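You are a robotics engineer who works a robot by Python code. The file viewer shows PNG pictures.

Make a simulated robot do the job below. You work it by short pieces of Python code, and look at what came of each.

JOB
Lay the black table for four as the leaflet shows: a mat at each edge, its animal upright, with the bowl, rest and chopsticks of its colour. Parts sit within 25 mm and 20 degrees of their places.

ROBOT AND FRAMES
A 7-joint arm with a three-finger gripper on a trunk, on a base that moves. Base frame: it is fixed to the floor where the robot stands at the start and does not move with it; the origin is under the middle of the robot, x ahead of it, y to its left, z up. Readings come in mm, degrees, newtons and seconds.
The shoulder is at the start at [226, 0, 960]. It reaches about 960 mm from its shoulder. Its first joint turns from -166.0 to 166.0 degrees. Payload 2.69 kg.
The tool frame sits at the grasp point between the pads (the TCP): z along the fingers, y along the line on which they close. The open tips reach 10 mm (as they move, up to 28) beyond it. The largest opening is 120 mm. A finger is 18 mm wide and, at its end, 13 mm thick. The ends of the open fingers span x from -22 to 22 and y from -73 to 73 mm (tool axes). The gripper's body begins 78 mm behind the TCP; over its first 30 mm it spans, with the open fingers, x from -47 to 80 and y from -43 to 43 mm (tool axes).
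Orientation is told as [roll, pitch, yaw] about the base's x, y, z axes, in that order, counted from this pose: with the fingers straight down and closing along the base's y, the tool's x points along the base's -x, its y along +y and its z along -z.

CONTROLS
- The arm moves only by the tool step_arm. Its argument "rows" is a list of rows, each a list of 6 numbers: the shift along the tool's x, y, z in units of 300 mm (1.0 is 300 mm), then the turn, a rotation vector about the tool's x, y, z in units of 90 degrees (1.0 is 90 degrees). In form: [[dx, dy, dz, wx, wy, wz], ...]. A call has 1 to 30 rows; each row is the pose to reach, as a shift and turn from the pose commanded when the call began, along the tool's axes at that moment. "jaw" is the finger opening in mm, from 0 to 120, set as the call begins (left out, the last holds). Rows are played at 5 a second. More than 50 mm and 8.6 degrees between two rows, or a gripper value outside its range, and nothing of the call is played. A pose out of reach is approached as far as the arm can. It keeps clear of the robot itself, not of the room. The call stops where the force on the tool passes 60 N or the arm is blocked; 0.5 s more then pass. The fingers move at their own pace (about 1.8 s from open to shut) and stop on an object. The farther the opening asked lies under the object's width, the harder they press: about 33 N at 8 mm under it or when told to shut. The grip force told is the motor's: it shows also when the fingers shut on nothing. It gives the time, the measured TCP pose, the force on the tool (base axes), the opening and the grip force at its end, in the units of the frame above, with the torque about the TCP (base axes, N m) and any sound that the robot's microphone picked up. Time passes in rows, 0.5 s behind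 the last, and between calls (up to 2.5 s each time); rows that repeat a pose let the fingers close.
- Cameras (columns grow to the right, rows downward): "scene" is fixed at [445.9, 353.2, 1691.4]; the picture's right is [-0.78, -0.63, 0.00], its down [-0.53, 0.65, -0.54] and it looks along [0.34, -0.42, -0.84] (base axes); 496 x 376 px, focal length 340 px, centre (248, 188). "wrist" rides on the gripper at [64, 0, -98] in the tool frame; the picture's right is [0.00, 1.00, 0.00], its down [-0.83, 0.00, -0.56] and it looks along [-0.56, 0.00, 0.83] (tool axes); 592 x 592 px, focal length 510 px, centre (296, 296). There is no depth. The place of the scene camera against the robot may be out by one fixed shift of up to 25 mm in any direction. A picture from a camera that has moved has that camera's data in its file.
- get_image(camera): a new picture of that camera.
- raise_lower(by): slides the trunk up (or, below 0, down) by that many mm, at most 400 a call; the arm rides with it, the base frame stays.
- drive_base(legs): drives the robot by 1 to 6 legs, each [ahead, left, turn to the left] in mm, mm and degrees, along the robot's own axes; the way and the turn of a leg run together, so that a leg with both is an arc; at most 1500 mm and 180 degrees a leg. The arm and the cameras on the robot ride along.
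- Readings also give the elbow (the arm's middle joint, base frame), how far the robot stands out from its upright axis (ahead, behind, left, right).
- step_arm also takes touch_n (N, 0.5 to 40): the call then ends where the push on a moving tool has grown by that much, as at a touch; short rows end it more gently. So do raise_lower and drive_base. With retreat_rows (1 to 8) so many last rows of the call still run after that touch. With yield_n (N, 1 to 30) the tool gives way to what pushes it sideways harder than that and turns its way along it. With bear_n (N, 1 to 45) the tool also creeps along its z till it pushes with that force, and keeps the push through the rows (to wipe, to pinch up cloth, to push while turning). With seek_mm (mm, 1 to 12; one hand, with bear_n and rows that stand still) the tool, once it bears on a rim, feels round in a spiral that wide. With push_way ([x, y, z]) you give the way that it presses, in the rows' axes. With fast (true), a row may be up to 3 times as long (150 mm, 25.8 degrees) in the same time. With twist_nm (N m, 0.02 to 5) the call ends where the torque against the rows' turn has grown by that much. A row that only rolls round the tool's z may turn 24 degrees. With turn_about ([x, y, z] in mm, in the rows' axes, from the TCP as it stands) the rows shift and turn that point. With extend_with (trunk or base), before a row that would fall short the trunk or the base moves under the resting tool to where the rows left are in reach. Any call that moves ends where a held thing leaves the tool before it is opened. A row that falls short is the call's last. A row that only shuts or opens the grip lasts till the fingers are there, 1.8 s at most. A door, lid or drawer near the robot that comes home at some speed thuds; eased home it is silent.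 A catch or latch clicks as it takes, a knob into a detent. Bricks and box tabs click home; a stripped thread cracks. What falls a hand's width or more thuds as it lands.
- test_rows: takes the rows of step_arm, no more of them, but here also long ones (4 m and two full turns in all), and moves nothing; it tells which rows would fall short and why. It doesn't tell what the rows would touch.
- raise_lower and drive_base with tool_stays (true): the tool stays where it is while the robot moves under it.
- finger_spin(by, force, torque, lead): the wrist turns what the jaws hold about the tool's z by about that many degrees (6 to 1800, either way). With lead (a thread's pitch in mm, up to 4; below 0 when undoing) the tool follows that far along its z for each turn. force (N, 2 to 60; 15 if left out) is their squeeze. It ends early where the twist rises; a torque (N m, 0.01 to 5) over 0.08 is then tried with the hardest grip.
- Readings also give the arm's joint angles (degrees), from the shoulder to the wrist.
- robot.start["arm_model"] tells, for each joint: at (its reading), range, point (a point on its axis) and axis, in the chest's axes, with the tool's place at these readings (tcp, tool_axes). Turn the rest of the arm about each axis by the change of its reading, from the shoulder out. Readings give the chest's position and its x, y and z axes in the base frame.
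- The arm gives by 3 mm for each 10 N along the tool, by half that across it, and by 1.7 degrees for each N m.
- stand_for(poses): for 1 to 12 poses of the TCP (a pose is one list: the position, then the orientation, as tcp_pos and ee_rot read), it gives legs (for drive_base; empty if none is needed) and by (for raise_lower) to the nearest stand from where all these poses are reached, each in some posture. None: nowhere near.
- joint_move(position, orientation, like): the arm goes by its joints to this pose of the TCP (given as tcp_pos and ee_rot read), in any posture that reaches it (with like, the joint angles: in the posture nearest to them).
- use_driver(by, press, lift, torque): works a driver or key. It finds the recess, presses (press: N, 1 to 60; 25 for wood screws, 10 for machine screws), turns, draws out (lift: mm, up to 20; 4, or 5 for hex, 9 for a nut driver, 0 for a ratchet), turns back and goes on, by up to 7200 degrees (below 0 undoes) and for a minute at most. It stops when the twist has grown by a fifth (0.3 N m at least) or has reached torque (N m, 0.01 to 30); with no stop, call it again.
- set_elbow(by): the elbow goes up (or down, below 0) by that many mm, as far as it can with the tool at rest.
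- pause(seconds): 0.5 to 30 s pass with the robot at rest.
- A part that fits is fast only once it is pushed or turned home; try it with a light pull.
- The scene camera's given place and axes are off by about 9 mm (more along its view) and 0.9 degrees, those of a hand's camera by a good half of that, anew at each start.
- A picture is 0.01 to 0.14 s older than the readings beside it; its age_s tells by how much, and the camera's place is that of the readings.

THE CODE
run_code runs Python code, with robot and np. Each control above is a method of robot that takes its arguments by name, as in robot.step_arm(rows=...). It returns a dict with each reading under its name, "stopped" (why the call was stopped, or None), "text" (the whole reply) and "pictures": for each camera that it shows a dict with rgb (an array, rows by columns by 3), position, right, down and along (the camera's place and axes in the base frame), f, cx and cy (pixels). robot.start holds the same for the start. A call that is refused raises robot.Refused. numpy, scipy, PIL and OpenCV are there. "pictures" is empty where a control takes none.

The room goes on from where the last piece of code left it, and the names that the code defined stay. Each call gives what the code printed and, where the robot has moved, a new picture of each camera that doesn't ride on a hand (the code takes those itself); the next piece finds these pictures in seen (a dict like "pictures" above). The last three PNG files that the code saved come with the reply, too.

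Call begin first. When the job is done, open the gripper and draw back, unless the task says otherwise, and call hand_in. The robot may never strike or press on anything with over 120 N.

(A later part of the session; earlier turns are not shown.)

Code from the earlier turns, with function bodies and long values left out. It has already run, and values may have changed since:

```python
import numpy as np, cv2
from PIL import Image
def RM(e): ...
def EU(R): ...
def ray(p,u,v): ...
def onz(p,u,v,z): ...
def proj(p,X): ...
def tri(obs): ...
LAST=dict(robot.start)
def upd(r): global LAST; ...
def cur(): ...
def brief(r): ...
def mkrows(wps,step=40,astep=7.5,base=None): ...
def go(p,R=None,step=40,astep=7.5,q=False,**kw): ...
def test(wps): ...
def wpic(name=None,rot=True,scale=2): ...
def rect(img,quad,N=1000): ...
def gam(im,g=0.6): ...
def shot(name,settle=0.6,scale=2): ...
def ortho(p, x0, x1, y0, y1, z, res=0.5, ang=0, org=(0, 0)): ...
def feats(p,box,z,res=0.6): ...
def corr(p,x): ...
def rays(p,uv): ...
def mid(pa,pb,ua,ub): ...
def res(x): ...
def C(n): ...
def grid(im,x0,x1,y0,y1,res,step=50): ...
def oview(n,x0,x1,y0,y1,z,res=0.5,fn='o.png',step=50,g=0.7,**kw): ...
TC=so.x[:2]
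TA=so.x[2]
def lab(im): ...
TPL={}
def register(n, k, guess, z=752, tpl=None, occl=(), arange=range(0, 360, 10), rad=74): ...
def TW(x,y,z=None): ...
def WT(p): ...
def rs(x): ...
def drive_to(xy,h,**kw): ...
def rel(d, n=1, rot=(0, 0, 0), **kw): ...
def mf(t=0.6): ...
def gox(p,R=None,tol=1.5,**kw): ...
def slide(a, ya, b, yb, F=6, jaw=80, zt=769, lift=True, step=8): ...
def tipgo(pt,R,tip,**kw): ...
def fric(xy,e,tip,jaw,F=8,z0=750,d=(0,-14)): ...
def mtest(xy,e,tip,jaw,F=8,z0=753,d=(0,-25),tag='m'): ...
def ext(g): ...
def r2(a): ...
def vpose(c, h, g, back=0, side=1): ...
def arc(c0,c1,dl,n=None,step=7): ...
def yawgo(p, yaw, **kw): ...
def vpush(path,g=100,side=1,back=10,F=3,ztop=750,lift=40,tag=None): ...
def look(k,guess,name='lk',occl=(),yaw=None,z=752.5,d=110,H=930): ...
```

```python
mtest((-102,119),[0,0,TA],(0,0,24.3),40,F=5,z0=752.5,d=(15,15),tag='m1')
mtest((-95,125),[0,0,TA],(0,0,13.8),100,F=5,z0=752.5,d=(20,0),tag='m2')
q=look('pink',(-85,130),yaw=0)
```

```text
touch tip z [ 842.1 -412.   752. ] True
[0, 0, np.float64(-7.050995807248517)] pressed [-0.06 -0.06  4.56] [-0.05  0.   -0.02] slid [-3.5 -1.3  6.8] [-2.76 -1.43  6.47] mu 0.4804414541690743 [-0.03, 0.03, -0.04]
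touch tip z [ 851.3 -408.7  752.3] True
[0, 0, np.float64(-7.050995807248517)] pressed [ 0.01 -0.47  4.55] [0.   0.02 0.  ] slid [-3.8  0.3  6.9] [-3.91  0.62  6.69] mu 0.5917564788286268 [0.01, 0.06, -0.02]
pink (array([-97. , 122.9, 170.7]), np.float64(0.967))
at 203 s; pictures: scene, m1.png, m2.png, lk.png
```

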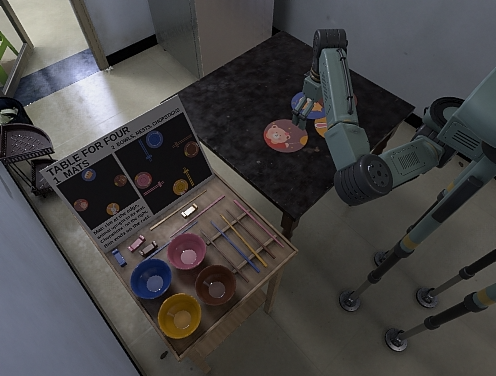

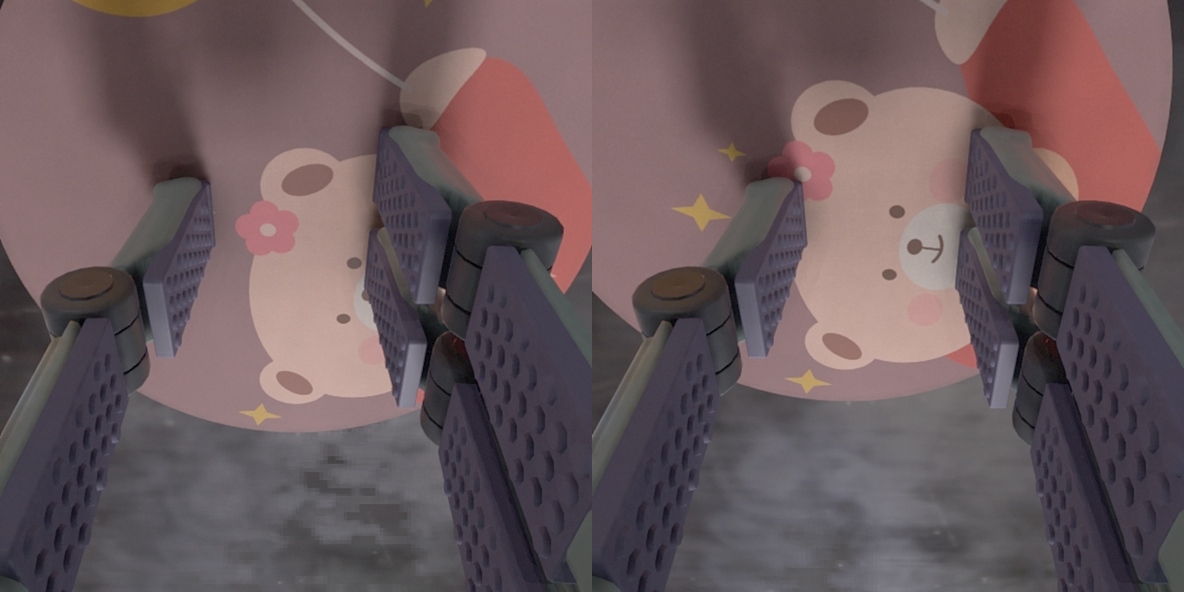

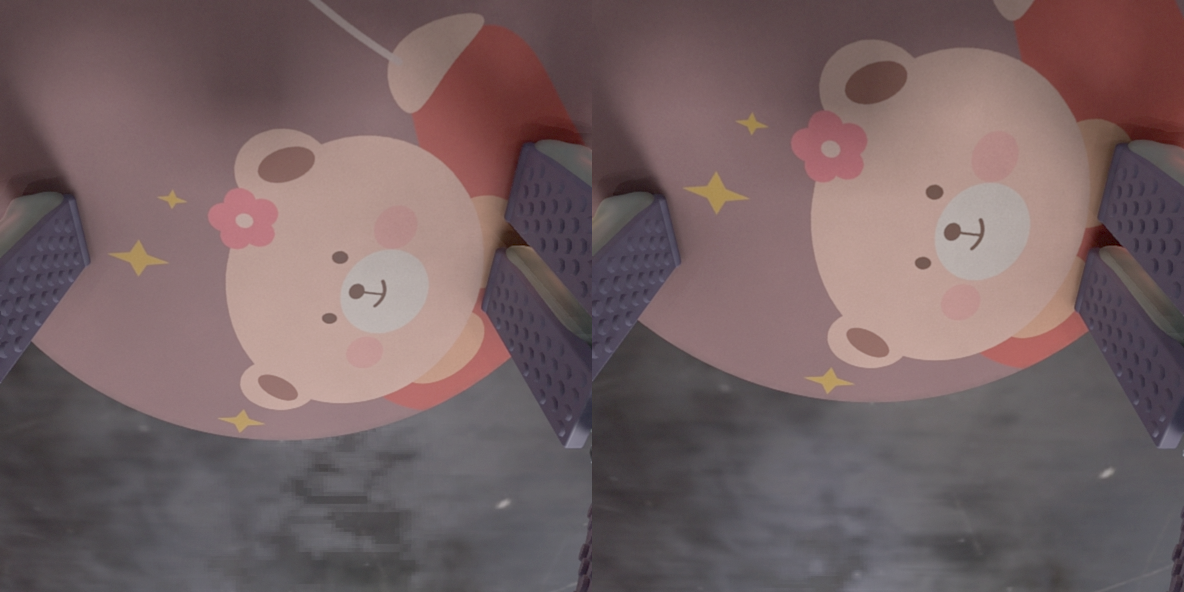

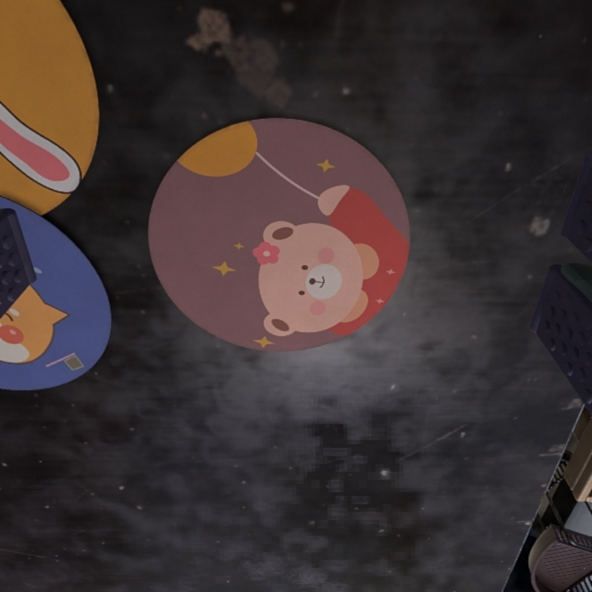

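```python
vpush(arc((-97,123),(12,152),70),g=110,tag='pp')
q=look('pink',(12,152),yaw=20)
```

```text
touch tip z 750.9 True [-88.8, 93.5, 86.0, 127.8, -95.3, -90.9, -26.1]
t 214.8 pos [908.4, -445.2, 761.9] rot [0.0, 0.1, 49.4] F [-1.2, 0.5, 3.1] open 110.2 gf 1.7 J [-64.3, 93.7, 88.0, 104.0, -94.1, -91.1, -96.4]   
pink (array([  10.2,  150.9, -123.1]), np.float64(0.968))
at 220 s; pictures: scene, pp.png, lk.png
```

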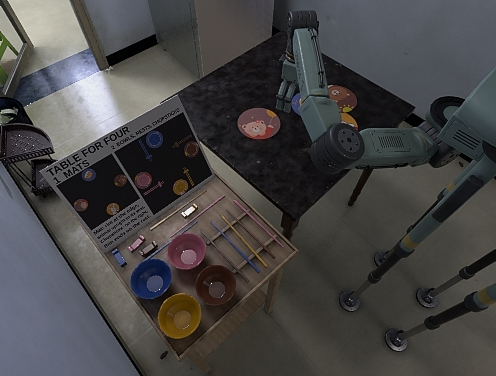

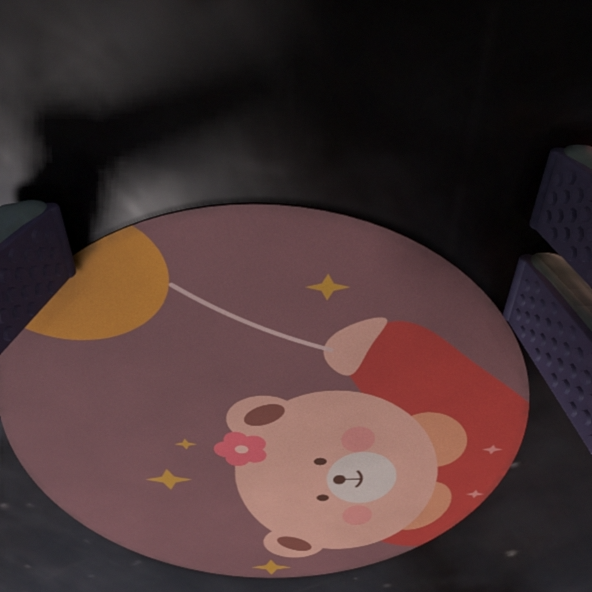

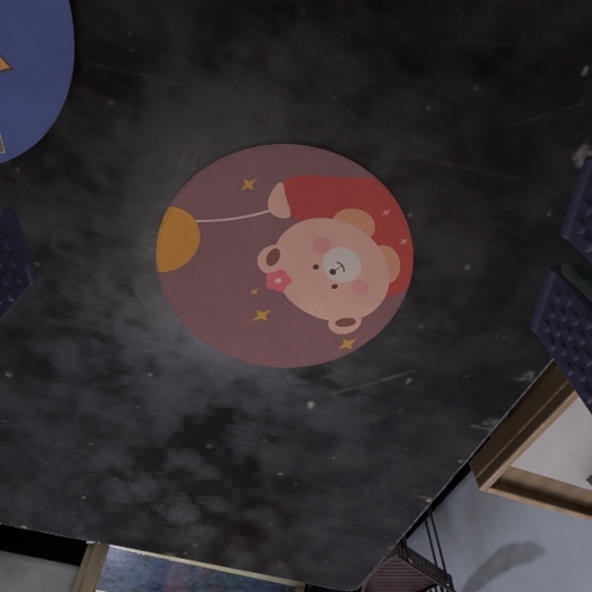

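```python
def hpush(path,g=40,back=8,ztop=754,hover=1.3,tag=None,side=1):
    c,h=path[0];p,psi=vpose(c,h,g,back,side);z=ztop+ext(g)
    yawgo(TW(*p,z+60),TA+psi,jaw=g);gox(TW(*p,z+10),[0,0,TA+psi])
    r=rel([0,0,-20],20,touch_n=2);f=mf();print('touch tip z',round(LAST['tcp_pos'][2]-ext(g),1),bool(r['stopped']),f)
    rel([0,0,hover+max(0,f[2])/2.6]);print(mf(),LAST['tcp_pos'])
    z=cur()[0][2]
    wps=[vpose(c,h,g,0,side) for c,h in path]
    r=upd(robot.step_arm(rows=mkrows([(TW(*p,z),[0,0,TA+psi]) for p,psi in wps],30,7)));brief(r)
    if tag: shot(tag,scale=1)
    c,h=path[-1];v=r2(TA+h)[:,0]*-5
    rel([v[0],v[1],2],2);rel([0,0,40],3)
hpush(arc((-108.4,-167.6),(-122,-237),0,step=5),tag='pp')
yawgo(TW(-230,-100,960),TA,jaw=120);shot('a4',scale=1)
oview('a4',-300,150,-360,200,752,0.5,ang=TA,org=TC)
```

```text
touch tip z 754.6 True [ 0.14  0.03 -0.03]
[ 0.3  -0.14  0.1 ] [830.1, -601.7, 778.9]
t 233.0 pos [803.0, -675.4, 778.4] rot [0.0, -0.1, -90.3] F [0.3, -0.5, -0.5] open 40.1 gf 0.2 J [-40.2, 92.7, 83.2, 117.1, -95.5, -94.8, 5.8]
at 239 s; pictures: scene, pp.png, a4.png, o.png
```

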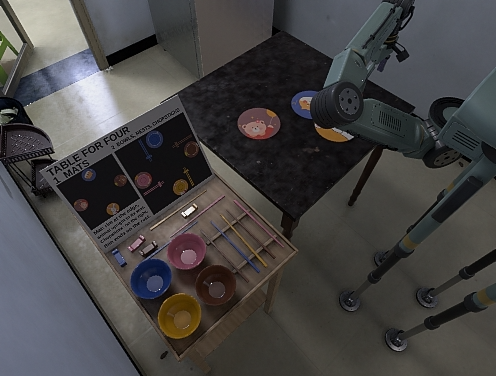

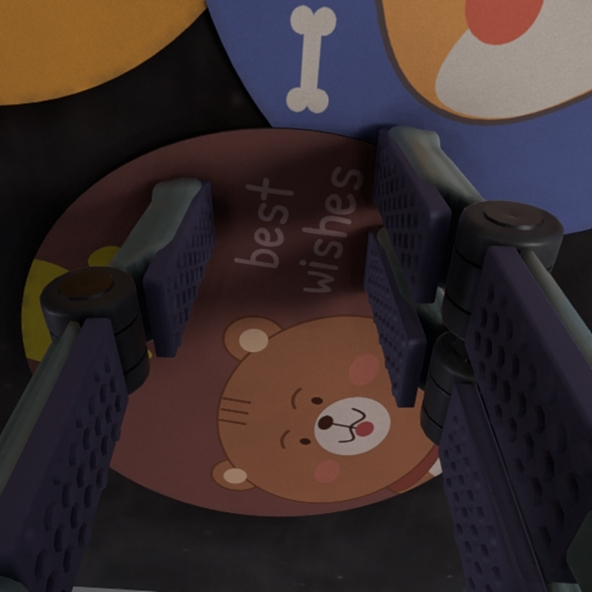

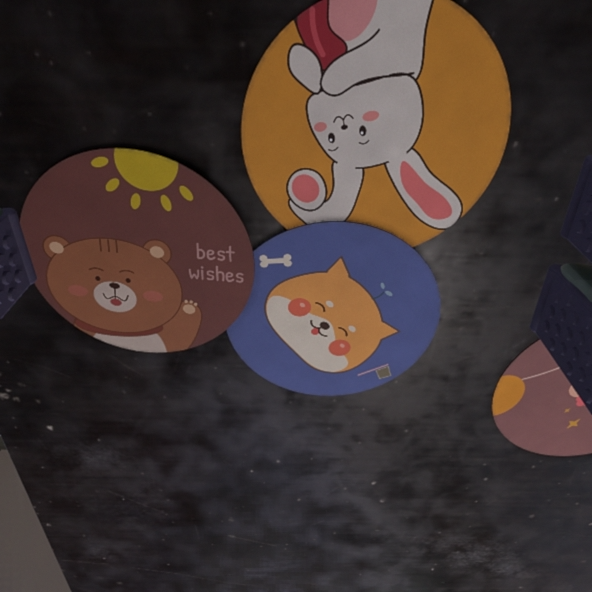

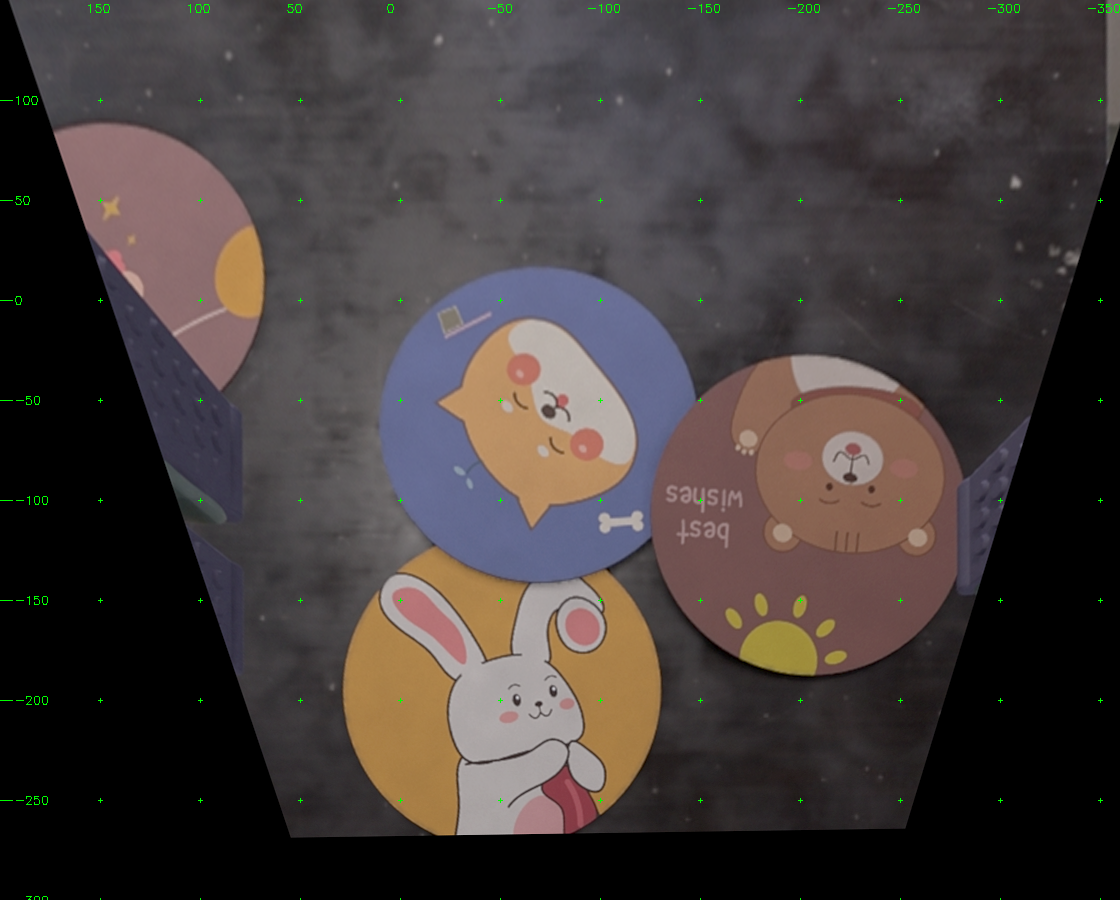

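```python
M={}
M['brown']=register('a4','brown',(-107,-204))[0];M['blue']=register('a4','blue',(-62,-69),occl=[(-107,-204)])[0];M['yellow']=register('a4','yellow',(-195,-51),occl=[(-62,-69)])[0];M['pink']=q
print(M)
vpush(arc(M['brown'][:2],(0,-250),-68),g=85,tag='pp')
M['brown']=look('brown',(0,-250),yaw=-40)
```

```text
{'brown': array([-107.3, -205.9,   72. ]), 'blue': array([-61.5, -67.5, -86.2]), 'yellow': array([-195.7,  -51.3,   11.6]), 'pink': array([  10.2,  150.9, -123.1])}
touch tip z 751.3 True [-29.7, 105.0, 90.1, 125.5, -102.0, -81.2, -115.4]
t 249.6 pos [859.3, -718.1, 772.2] rot [0.2, -0.2, -54.3] F [-1.6, 0.7, 3.3] open 85.1 gf 0.6 J [-31.7, 96.5, 88.2, 102.9, -96.4, -90.1, -24.0]   
brown (array([   1.2, -242.3,   16.6]), np.float64(0.954))
at 255 s; pictures: scene, pp.png, lk.png
```

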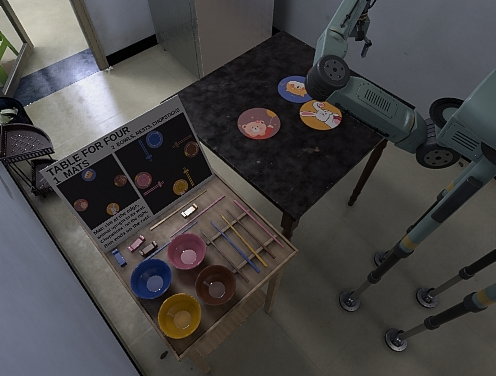

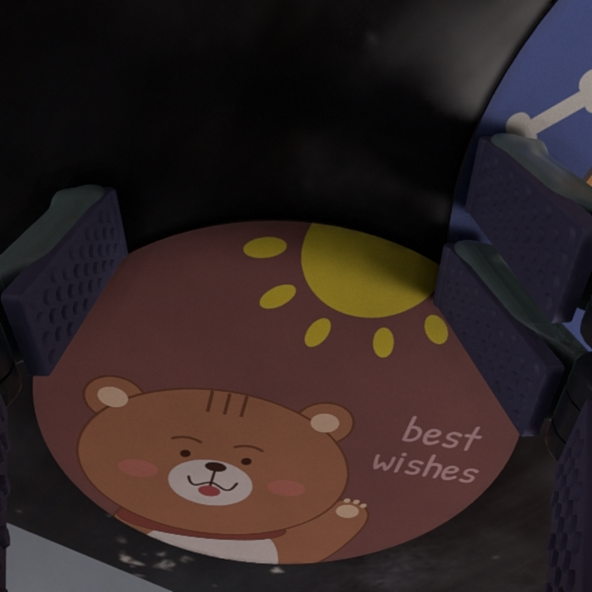

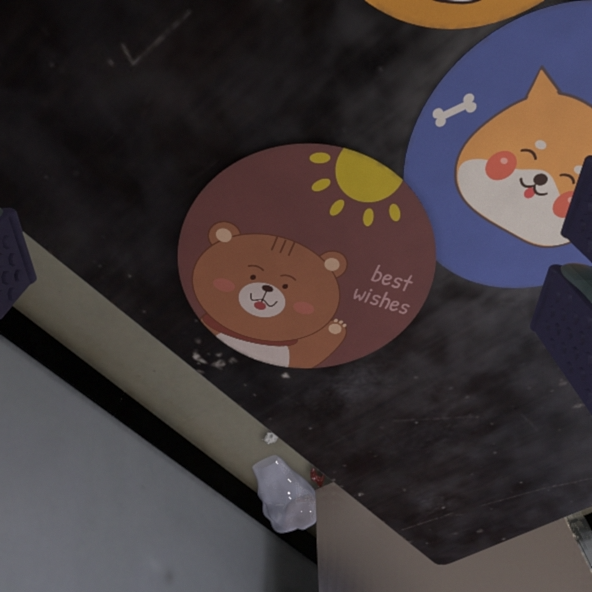

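```python
yawgo(TW(-150,-120,960),TA,jaw=120);shot('a4',scale=1)
oview('a4',-220,220,-360,200,752,0.5,ang=TA,org=TC)
M['blue']=register('a4','blue',(-20,-90),occl=[M['brown'][:2]])[0];print(M)
```

```text
{'brown': array([   1.2, -242.3,   16.6]), 'blue': array([  36.4, -104.4,   77. ]), 'yellow': array([-195.7,  -51.3,   11.6]), 'pink': array([  10.2,  150.9, -123.1])}
at 257 s; pictures: scene, a4.png, o.png
```

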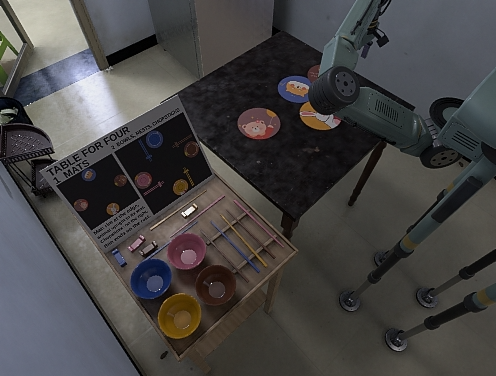

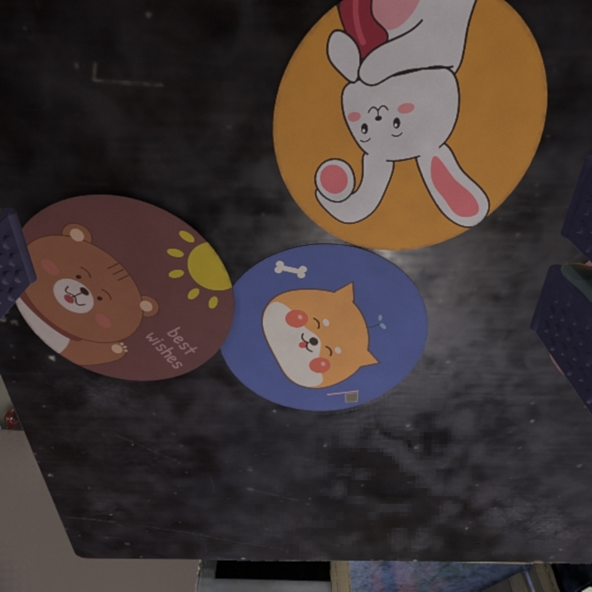

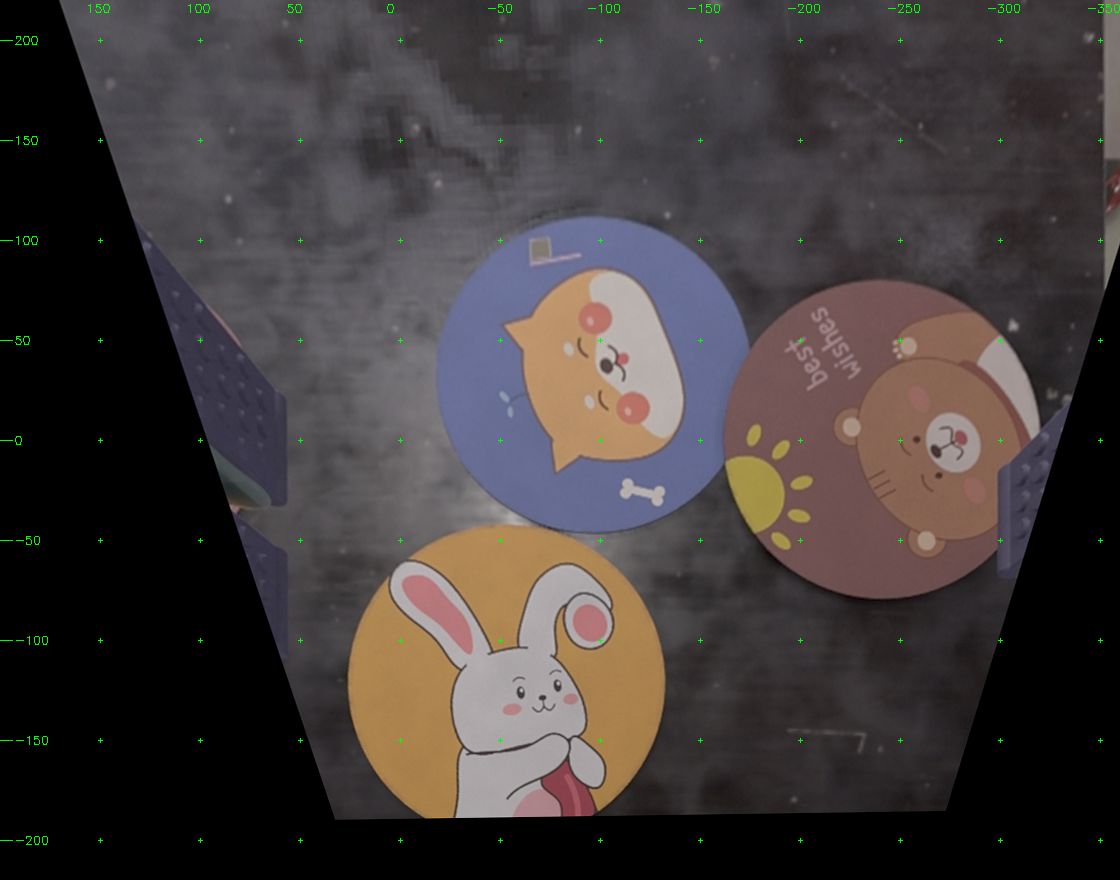

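```python
M['blue']=register('a4','blue',(33,-98),occl=[M['brown'][:2]])[0];M['yellow']=register('a4','yellow',(-122,-53))[0];print(M)
path=arc(M['yellow'][:2],(-262,-2),-10);print(path[0],path[-1])
p,psi=vpose(*path[0],117,4);print(p,psi)
go(TW(*p,860),[0,0,TA-90])
vpush(path,g=117,back=4,tag='pp')
M['yellow']=look('yellow',(-262,0),yaw=-150)
```

```text
{'brown': array([   1.2, -242.3,   16.6]), 'blue': array([  33.6,  -94.9, -103.5]), 'yellow': array([-121.6,  -53.5,    8.8]), 'pink': array([  10.2,  150.9, -123.1])}
(array([-121.6,  -53.5]), np.float64(164.85650237534566)) (array([-262.,   -2.]), np.float64(154.85650237534566))
[-50.12267579 -71.07102261] 171.19669412125558
t 260.1 pos [869.9, -607.7, 859.2] rot [-0.5, -0.2, -96.9] F [-0.4, -0.3, -1.1] open 119.4 gf 0.0 J [-46.2, 99.0, 76.8, 104.9, -102.9, -100.4, 28.9]   
touch tip z 751.0 True [-46.7, 87.9, 84.0, 108.9, -89.7, -96.3, 126.6]
t 274.5 pos [731.2, -550.3, 759.2] rot [-0.3, -0.2, 154.5] F [2.9, -0.9, 3.4] open 117.2 gf 2.1 J [-64.2, 84.7, 82.0, 137.6, -92.2, -99.6, 125.3]   
yellow (array([-258. ,   -1.4,   -1.3]), np.float64(0.878))
at 280 s; pictures: scene, pp.png, lk.png
```

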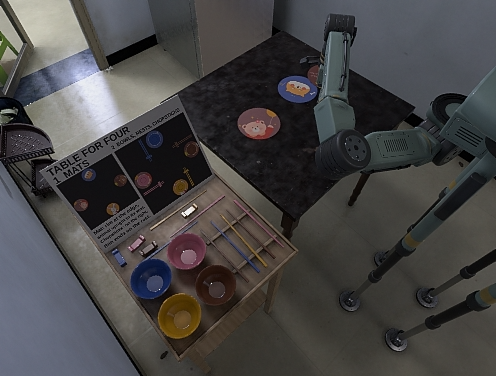

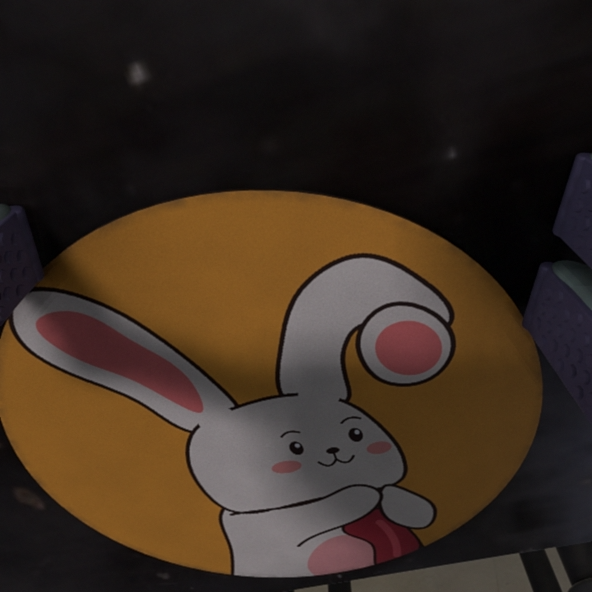

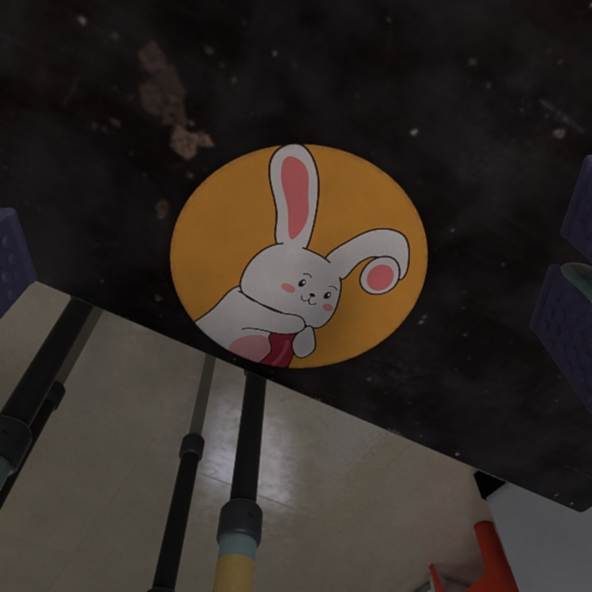

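```python
vpush(arc(M['yellow'][:2],(-269.5,-0.5),0),g=105,back=6)
M['yellow']=look('yellow',(-266,0),yaw=-150)
oview('lk',-400,-150,-200,200,750,0.5,ang=TA,org=TC)
go(TW(-120,0,930),[0,0,TA-80],q=True);go(TW(-120,-40,930),[0,0,TA],q=True)
drive_to(TW(-685,-10),TA)
shot('a4',scale=1)
M['blue']=register('a4','blue',(33,-98),occl=[M['brown'][:2]])[0];print(M)
```

```text
touch tip z 750.2 True [-67.7, 93.2, 85.7, 134.3, -94.9, -90.7, 110.4]
t 288.5 pos [737.3, -526.1, 762.9] rot [0.0, -0.2, 175.8] F [2.2, -0.1, 4.8] open 105.3 gf 1.1 J [-69.4, 92.9, 85.3, 137.0, -95.6, -91.1, 109.2]   
yellow (array([-268.1,    0.6,   -1.7]), np.float64(0.869))
t 299.1 pos [865.7, -577.0, 930.6] rot [0.5, -0.1, -7.1] F [-0.3, -0.5, -1.8] open 119.3 gf 0.1 J [-59.0, 112.5, 71.9, 114.9, -117.8, -96.1, -61.1]   
base [250.2, -467.3, -7.2] table frame [-684.   -7.] out [674.0, 306.0, 334.0, 306.0]
{'brown': array([   1.2, -242.3,   16.6]), 'blue': array([  35.9,  -96.2, -103.5]), 'yellow': array([-268.1,    0.6,   -1.7]), 'pink': array([  10.2,  150.9, -123.1])}
at 300 s; pictures: scene, lk.png, o.png, a4.png
```

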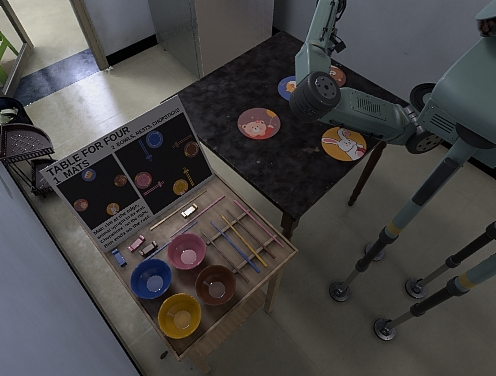

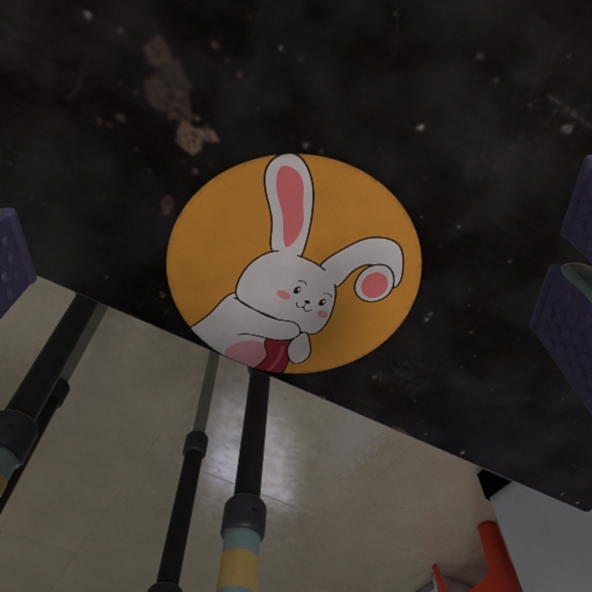

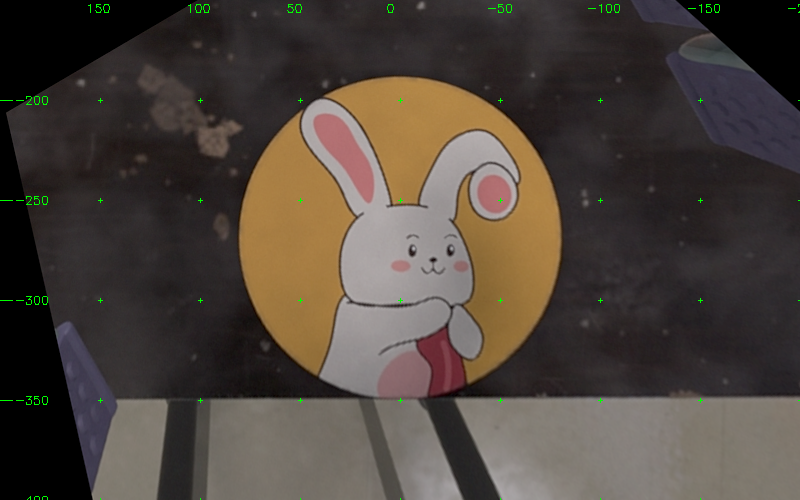

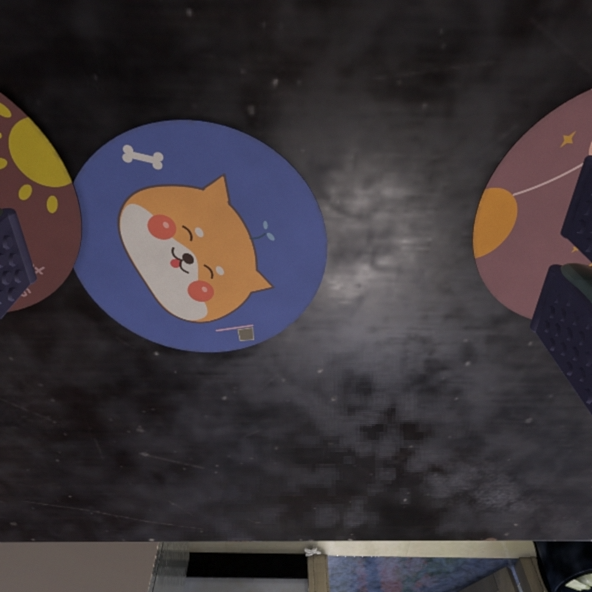

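```python
vpush(arc(M['blue'][:2],(165,5),94),g=100,tag='pp')
M['blue']=look('blue',(165,5),yaw=0,d=140)
M['brown']=look('brown',(10,-242),yaw=-30,name='lk2')
```

```text
touch tip z 750.4 True [-50.5, 102.5, 91.7, 121.0, -99.9, -82.2, -68.4]
t 311.3 pos [1075.2, -643.4, 765.7] rot [0.0, 0.0, 81.7] F [-1.3, -0.4, 3.4] open 99.9 gf 0.7 J [-30.2, 98.9, 96.4, 73.6, -100.4, -86.4, -131.5]   
t 311.9 pos [1079.1, -634.8, 766.5] rot [-0.1, 0.0, 85.6] F [-1.3, -0.7, 4.0] open 99.9 gf 1.9 J [-30.5, 98.8, 96.5, 72.7, -100.4, -86.5, -134.1]   
blue (array([171.1, -26. , -45.2]), np.float64(0.969))
brown (array([  -8.3, -251.3,   48.1]), np.float64(0.437))
at 322 s; pictures: scene, pp.png, lk.png, lk2.png
```

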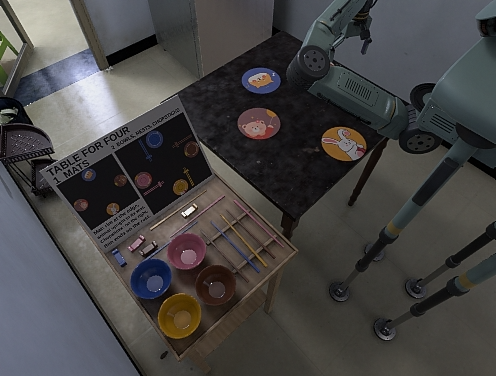

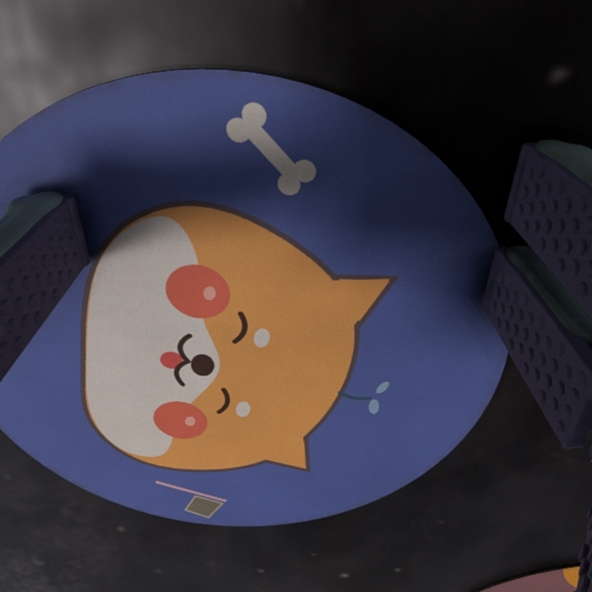

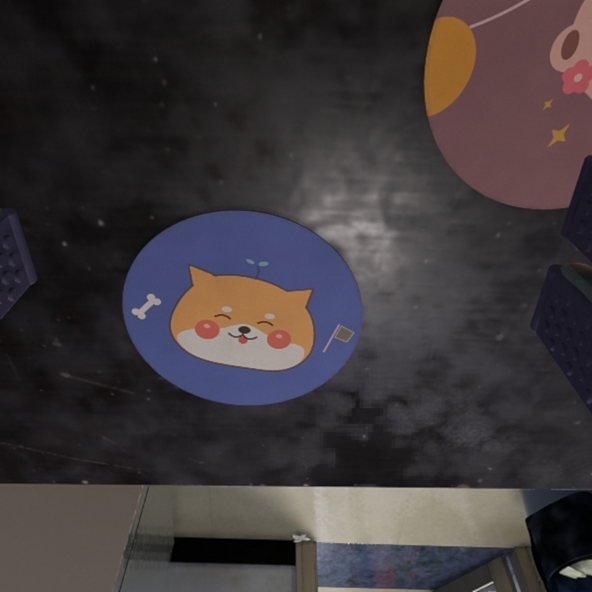

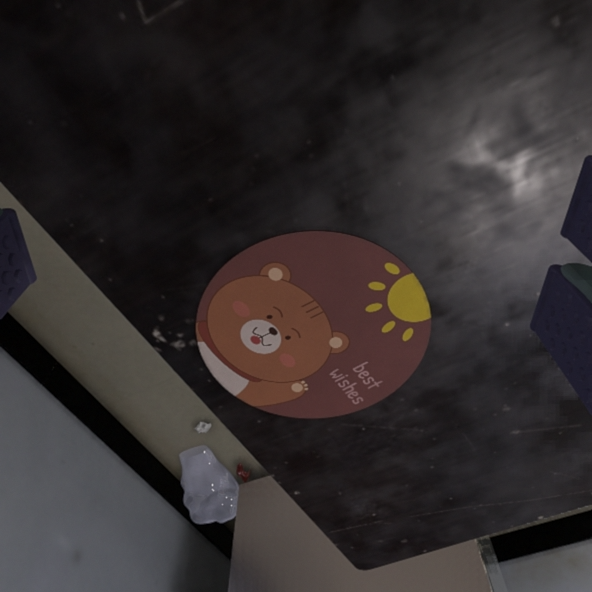

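```python
def find(n,k,z=752.5):
    im,uv=ortho(C(n),-400,400,-400,400,z,2.0,ang=TA,org=TC)
    I=cv2.cvtColor(gam(im,0.7),cv2.COLOR_RGB2LAB).astype(np.float32)
    T0=cv2.resize(TPL[k],(85,85),interpolation=cv2.INTER_AREA);best=(-1,)
    for a in range(0,360,10):
        T=cv2.warpAffine(T0,cv2.getRotationMatrix2D((42,42),a,1),(85,85))[14:71,14:71]
        S=cv2.matchTemplate(I,cv2.cvtColor(T,cv2.COLOR_RGB2LAB).astype(np.float32),cv2.TM_CCOEFF_NORMED)
        _,mx,_,loc=cv2.minMaxLoc(S)
        if mx>best[0]: best=(mx,400-2*(loc[1]+28),400-2*(loc[0]+28),a)
    return register(n,k,best[1:3],z=z,arange=[best[3]-10,best[3],best[3]+10])
def look(k,guess,name='lk',yaw=None,d=110,H=930):
    yaw=LAST['ee_rot'][2]-TA if yaw is None else yaw
    p=np.array(guess)-r2(yaw)[:,0]*d
    yawgo(TW(*p,H),TA+yaw,jaw=120);upd(robot.pause(seconds=0.6));shot(name,scale=1)
    q=find(name,k);print(k,q);M[k]=q[0];return q[0]
print(find('lk','blue'),find('lk2','brown'))
M['brown']=find('lk2','brown')[0]
```

```text
(array([171.1, -26. , -45.2]), np.float64(0.969)) (array([  59.4, -253. ,   -9.5]), np.float64(0.943))
at 322 s; pictures: none, as the robot has not moved
```

```python
vpush(arc(M['brown'][:2],(-2,-266),4),g=90,F=4)
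look('brown',(0,-266),yaw=-100)
go(TW(30,-100,900),[0,0,TA-20],q=True)
vpush(arc((171.1,-26),(268,0),34),g=108,F=4,tag='pp')
look('blue',(267,0),yaw=0,d=140,name='lk2')
```

```text
touch tip z 751.6 True [-11.7, 90.9, 85.6, 64.1, -88.5, -94.1, 109.2]
t 333.1 pos [976.1, -796.4, 767.8] rot [0.0, 0.0, -165.1] F [2.0, 0.5, 3.2] open 89.8 gf 1.5 J [-17.8, 89.0, 83.9, 83.2, -88.3, -96.0, 92.7]   
brown (array([  -2.3, -264.8,   -5.8]), np.float64(0.934))
touch tip z 751.5 True [-44.7, 99.7, 95.3, 93.1, -99.1, -84.2, -52.5]
t 351.9 pos [1128.3, -609.2, 761.4] rot [0.4, 0.0, 31.7] F [-1.2, -0.6, 4.3] open 108.8 gf 2.5 J [-25.7, 95.8, 96.0, 57.1, -98.1, -88.5, -69.7]   
blue (array([ 2.619e+02,  2.000e-01, -1.160e+01]), np.float64(0.974))
at 357 s; pictures: scene, lk.png, pp.png, lk2.png
```

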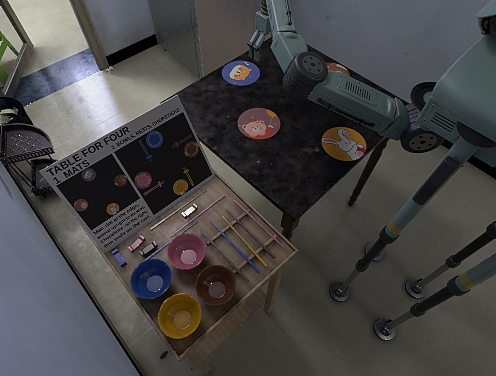

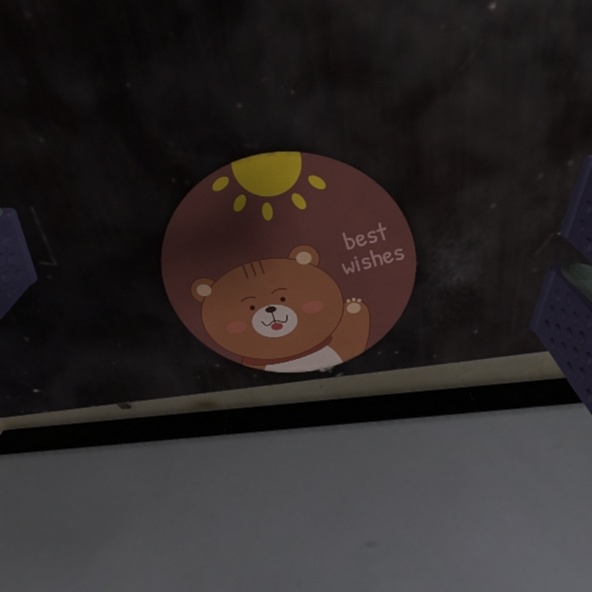

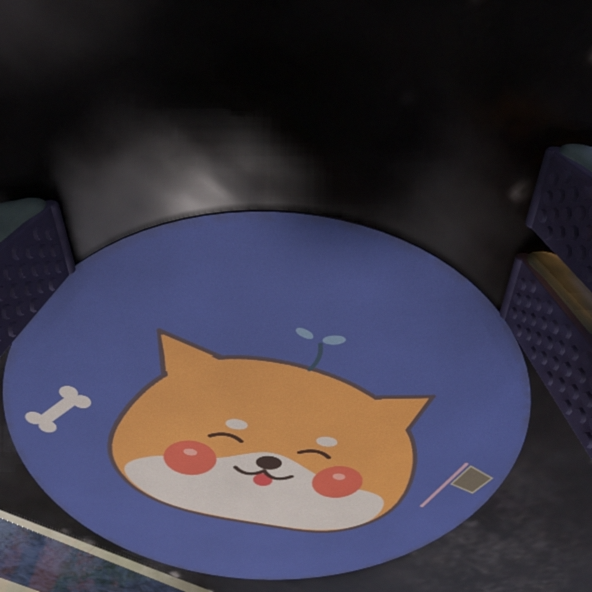

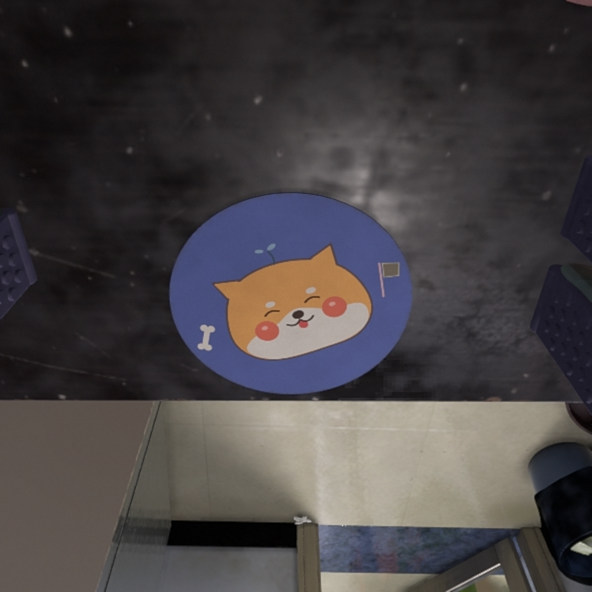

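```python
vpush(arc(M['blue'][:2],(270,0),-3),g=108,F=4,back=6)
look('blue',(267,0),yaw=0,d=140,name='lk2')
go(TW(40,150,880),[0,0,TA-80],q=True)
vpush(arc((10.2,150.9),(-10,30),60),g=110,F=4,tag='pp')
look('pink',(-10,30),yaw=-40)
```

```text
touch tip z 751.7 True [-33.9, 95.6, 93.8, 66.1, -96.7, -89.1, -38.8]
t 364.9 pos [1124.8, -566.9, 761.4] rot [0.0, 0.0, -3.0] F [-2.3, -0.8, 3.5] open 108.3 gf 1.9 J [-31.7, 95.0, 93.5, 61.3, -96.1, -89.4, -33.5]   
blue (array([265.1,   1.2, -12.4]), np.float64(0.974))
touch tip z 750.0 True [-67.6, 88.7, 85.5, 87.8, -88.5, -94.3, 102.7]
t 383.3 pos [906.4, -443.3, 762.3] rot [0.4, -0.2, -69.8] F [0.0, 1.4, 3.1] open 110.3 gf 1.3 J [-72.6, 84.6, 83.2, 117.6, -88.0, -98.2, 18.2]   
pink (array([-10.2,  38.4, -66.7]), np.float64(0.971))
at 388 s; pictures: scene, lk2.png, pp.png, lk.png
```

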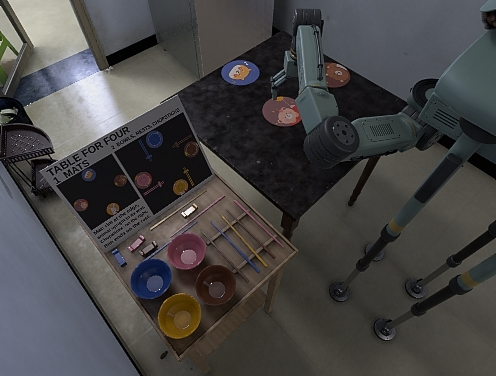

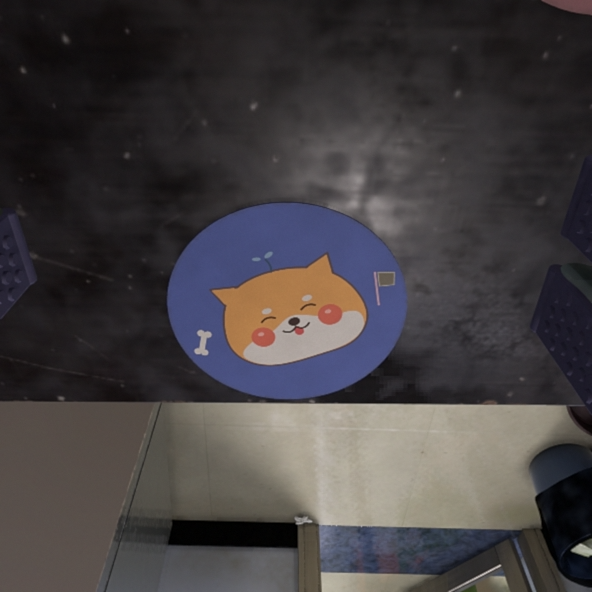

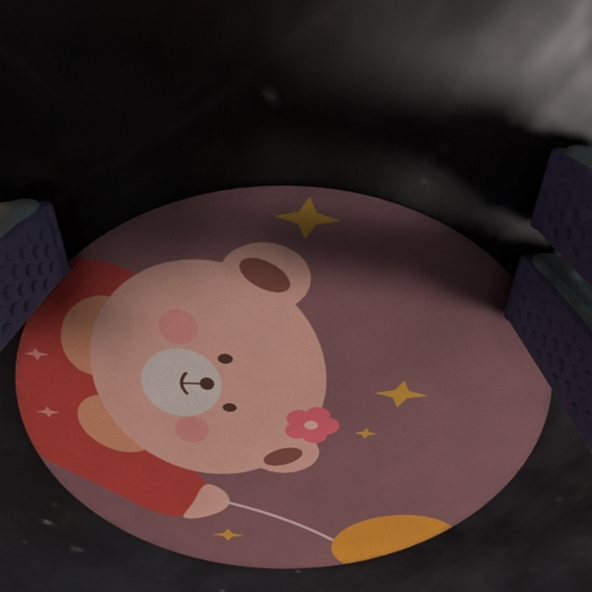

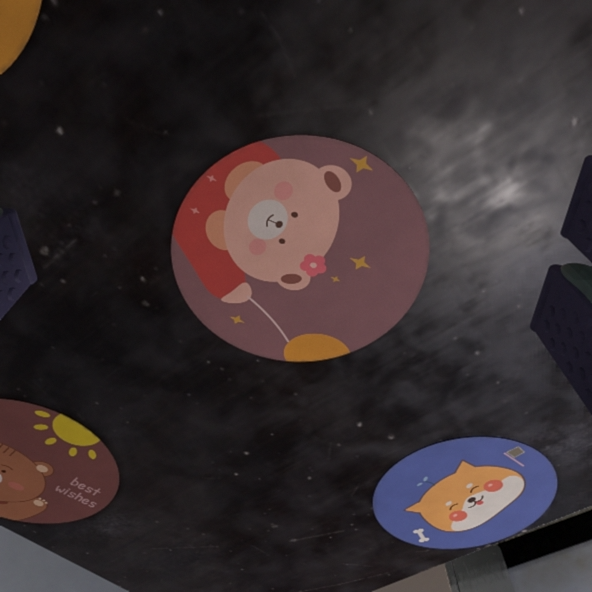

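```python
go(TW(-70,-10,880),[0,0,TA+20],q=True)
vpush(arc(M['pink'][:2],(0,255),69),g=108,F=4,tag='pp')
look('pink',(0,260),yaw=80)
```

```text
touch tip z 752.0 True [-58.9, 101.3, 93.3, 123.5, -97.9, -81.1, -123.4]
t 403.1 pos [989.9, -411.0, 763.9] rot [-0.1, 0.0, 106.7] F [0.3, -2.8, 6.7] open 108.6 gf 2.9 J [-65.5, 98.8, 95.0, 98.2, -98.0, -83.9, -145.7]   
t 405.0 pos [994.7, -357.1, 763.4] rot [0.1, -0.4, 121.5] F [0.3, -2.4, 3.7] open 108.6 gf 1.5 J [-69.1, 98.3, 95.1, 94.4, -97.9, -84.7, -153.3]   
pink (array([  2. , 249.6,   1.8]), np.float64(0.977))
at 410 s; pictures: scene, pp.png, lk.png
```

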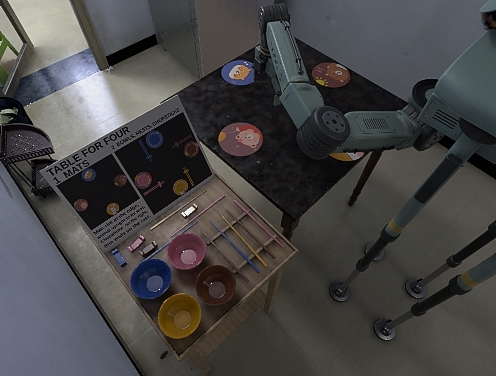

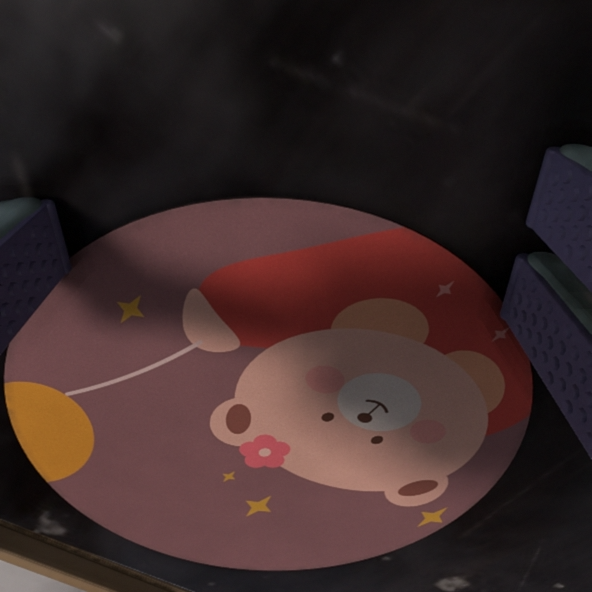

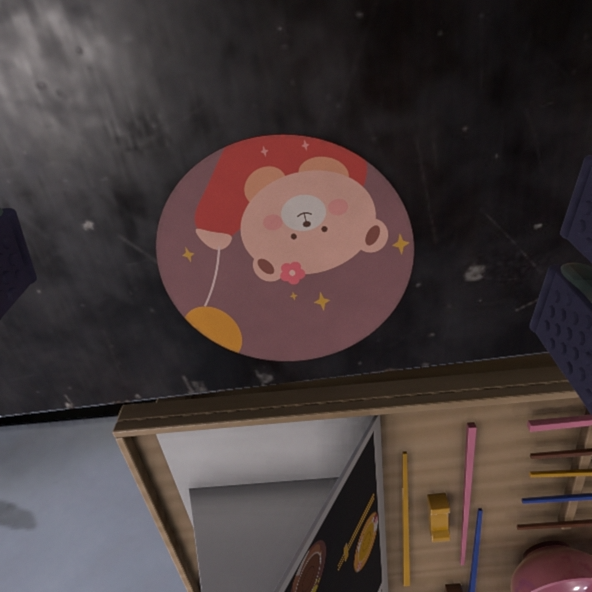

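```python
vpush(arc(M['pink'][:2],(0,270),-1),g=100,F=4,back=7)
look('pink',(0,267),yaw=80)
oview('lk',-150,150,120,420,750,0.5,ang=TA,org=TC)
go(TW(-120,120,980),[0,0,TA],q=True)
r=drive_to([215,-20],-7)
print(r['text'])
```

```text
touch tip z 751.2 True [-72.1, 97.1, 92.5, 103.1, -96.4, -85.7, -134.4]
t 417.5 pos [961.6, -355.8, 764.7] rot [0.1, 0.3, 95.4] F [1.3, -3.4, 5.4] open 100.2 gf 2.3 J [-74.4, 96.5, 92.2, 101.7, -96.1, -86.4, -129.6]   
pink (array([ -1.6, 265. ,   2.4]), np.float64(0.976))
t 428.0 pos [790.6, 24.2, 978.5] rot [0.1, -0.5, -7.4] F [-0.2, 1.0, 1.0] open 119.8 gf 0.1 J [-85.3, 108.4, 61.6, 118.1, -120.0, -104.1, -41.5]   
base [213.2, -27.8, -7.5] table frame [-774.7  424.6] out [614.0, 306.0, 408.0, 306.0]
clock: 428.0
tcp_pos: [790.6, 24.2, 978.5]
ee_rot: [0.1, -0.5, -7.4]
force: [-0.2, 1.0, 1.0]
torque: [-0.04, 0.03, 0.0]
opening: 119.8
finger_force: 0.1
joint angles: [-85.3, 108.4, 61.6, 118.1, -120.0, -104.1, -41.5]
elbow: [536.4, 264.1, 1106.6]
trunk travel left (down, up): [-554.0, 59.0]
robot x, y, heading: [213.2, -27.8, -7.5]
stands out: [614.0, 306.0, 408.0, 306.0]
chest position: [339.5, -43.6, 977.1]
chest axes: [[0.9912, -0.1322, 0.0001], [0.1322, 0.9912, -0.0008], [0.0, 0.0008, 1.0]]
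at 428 s; pictures: scene, lk.png, o.png
```

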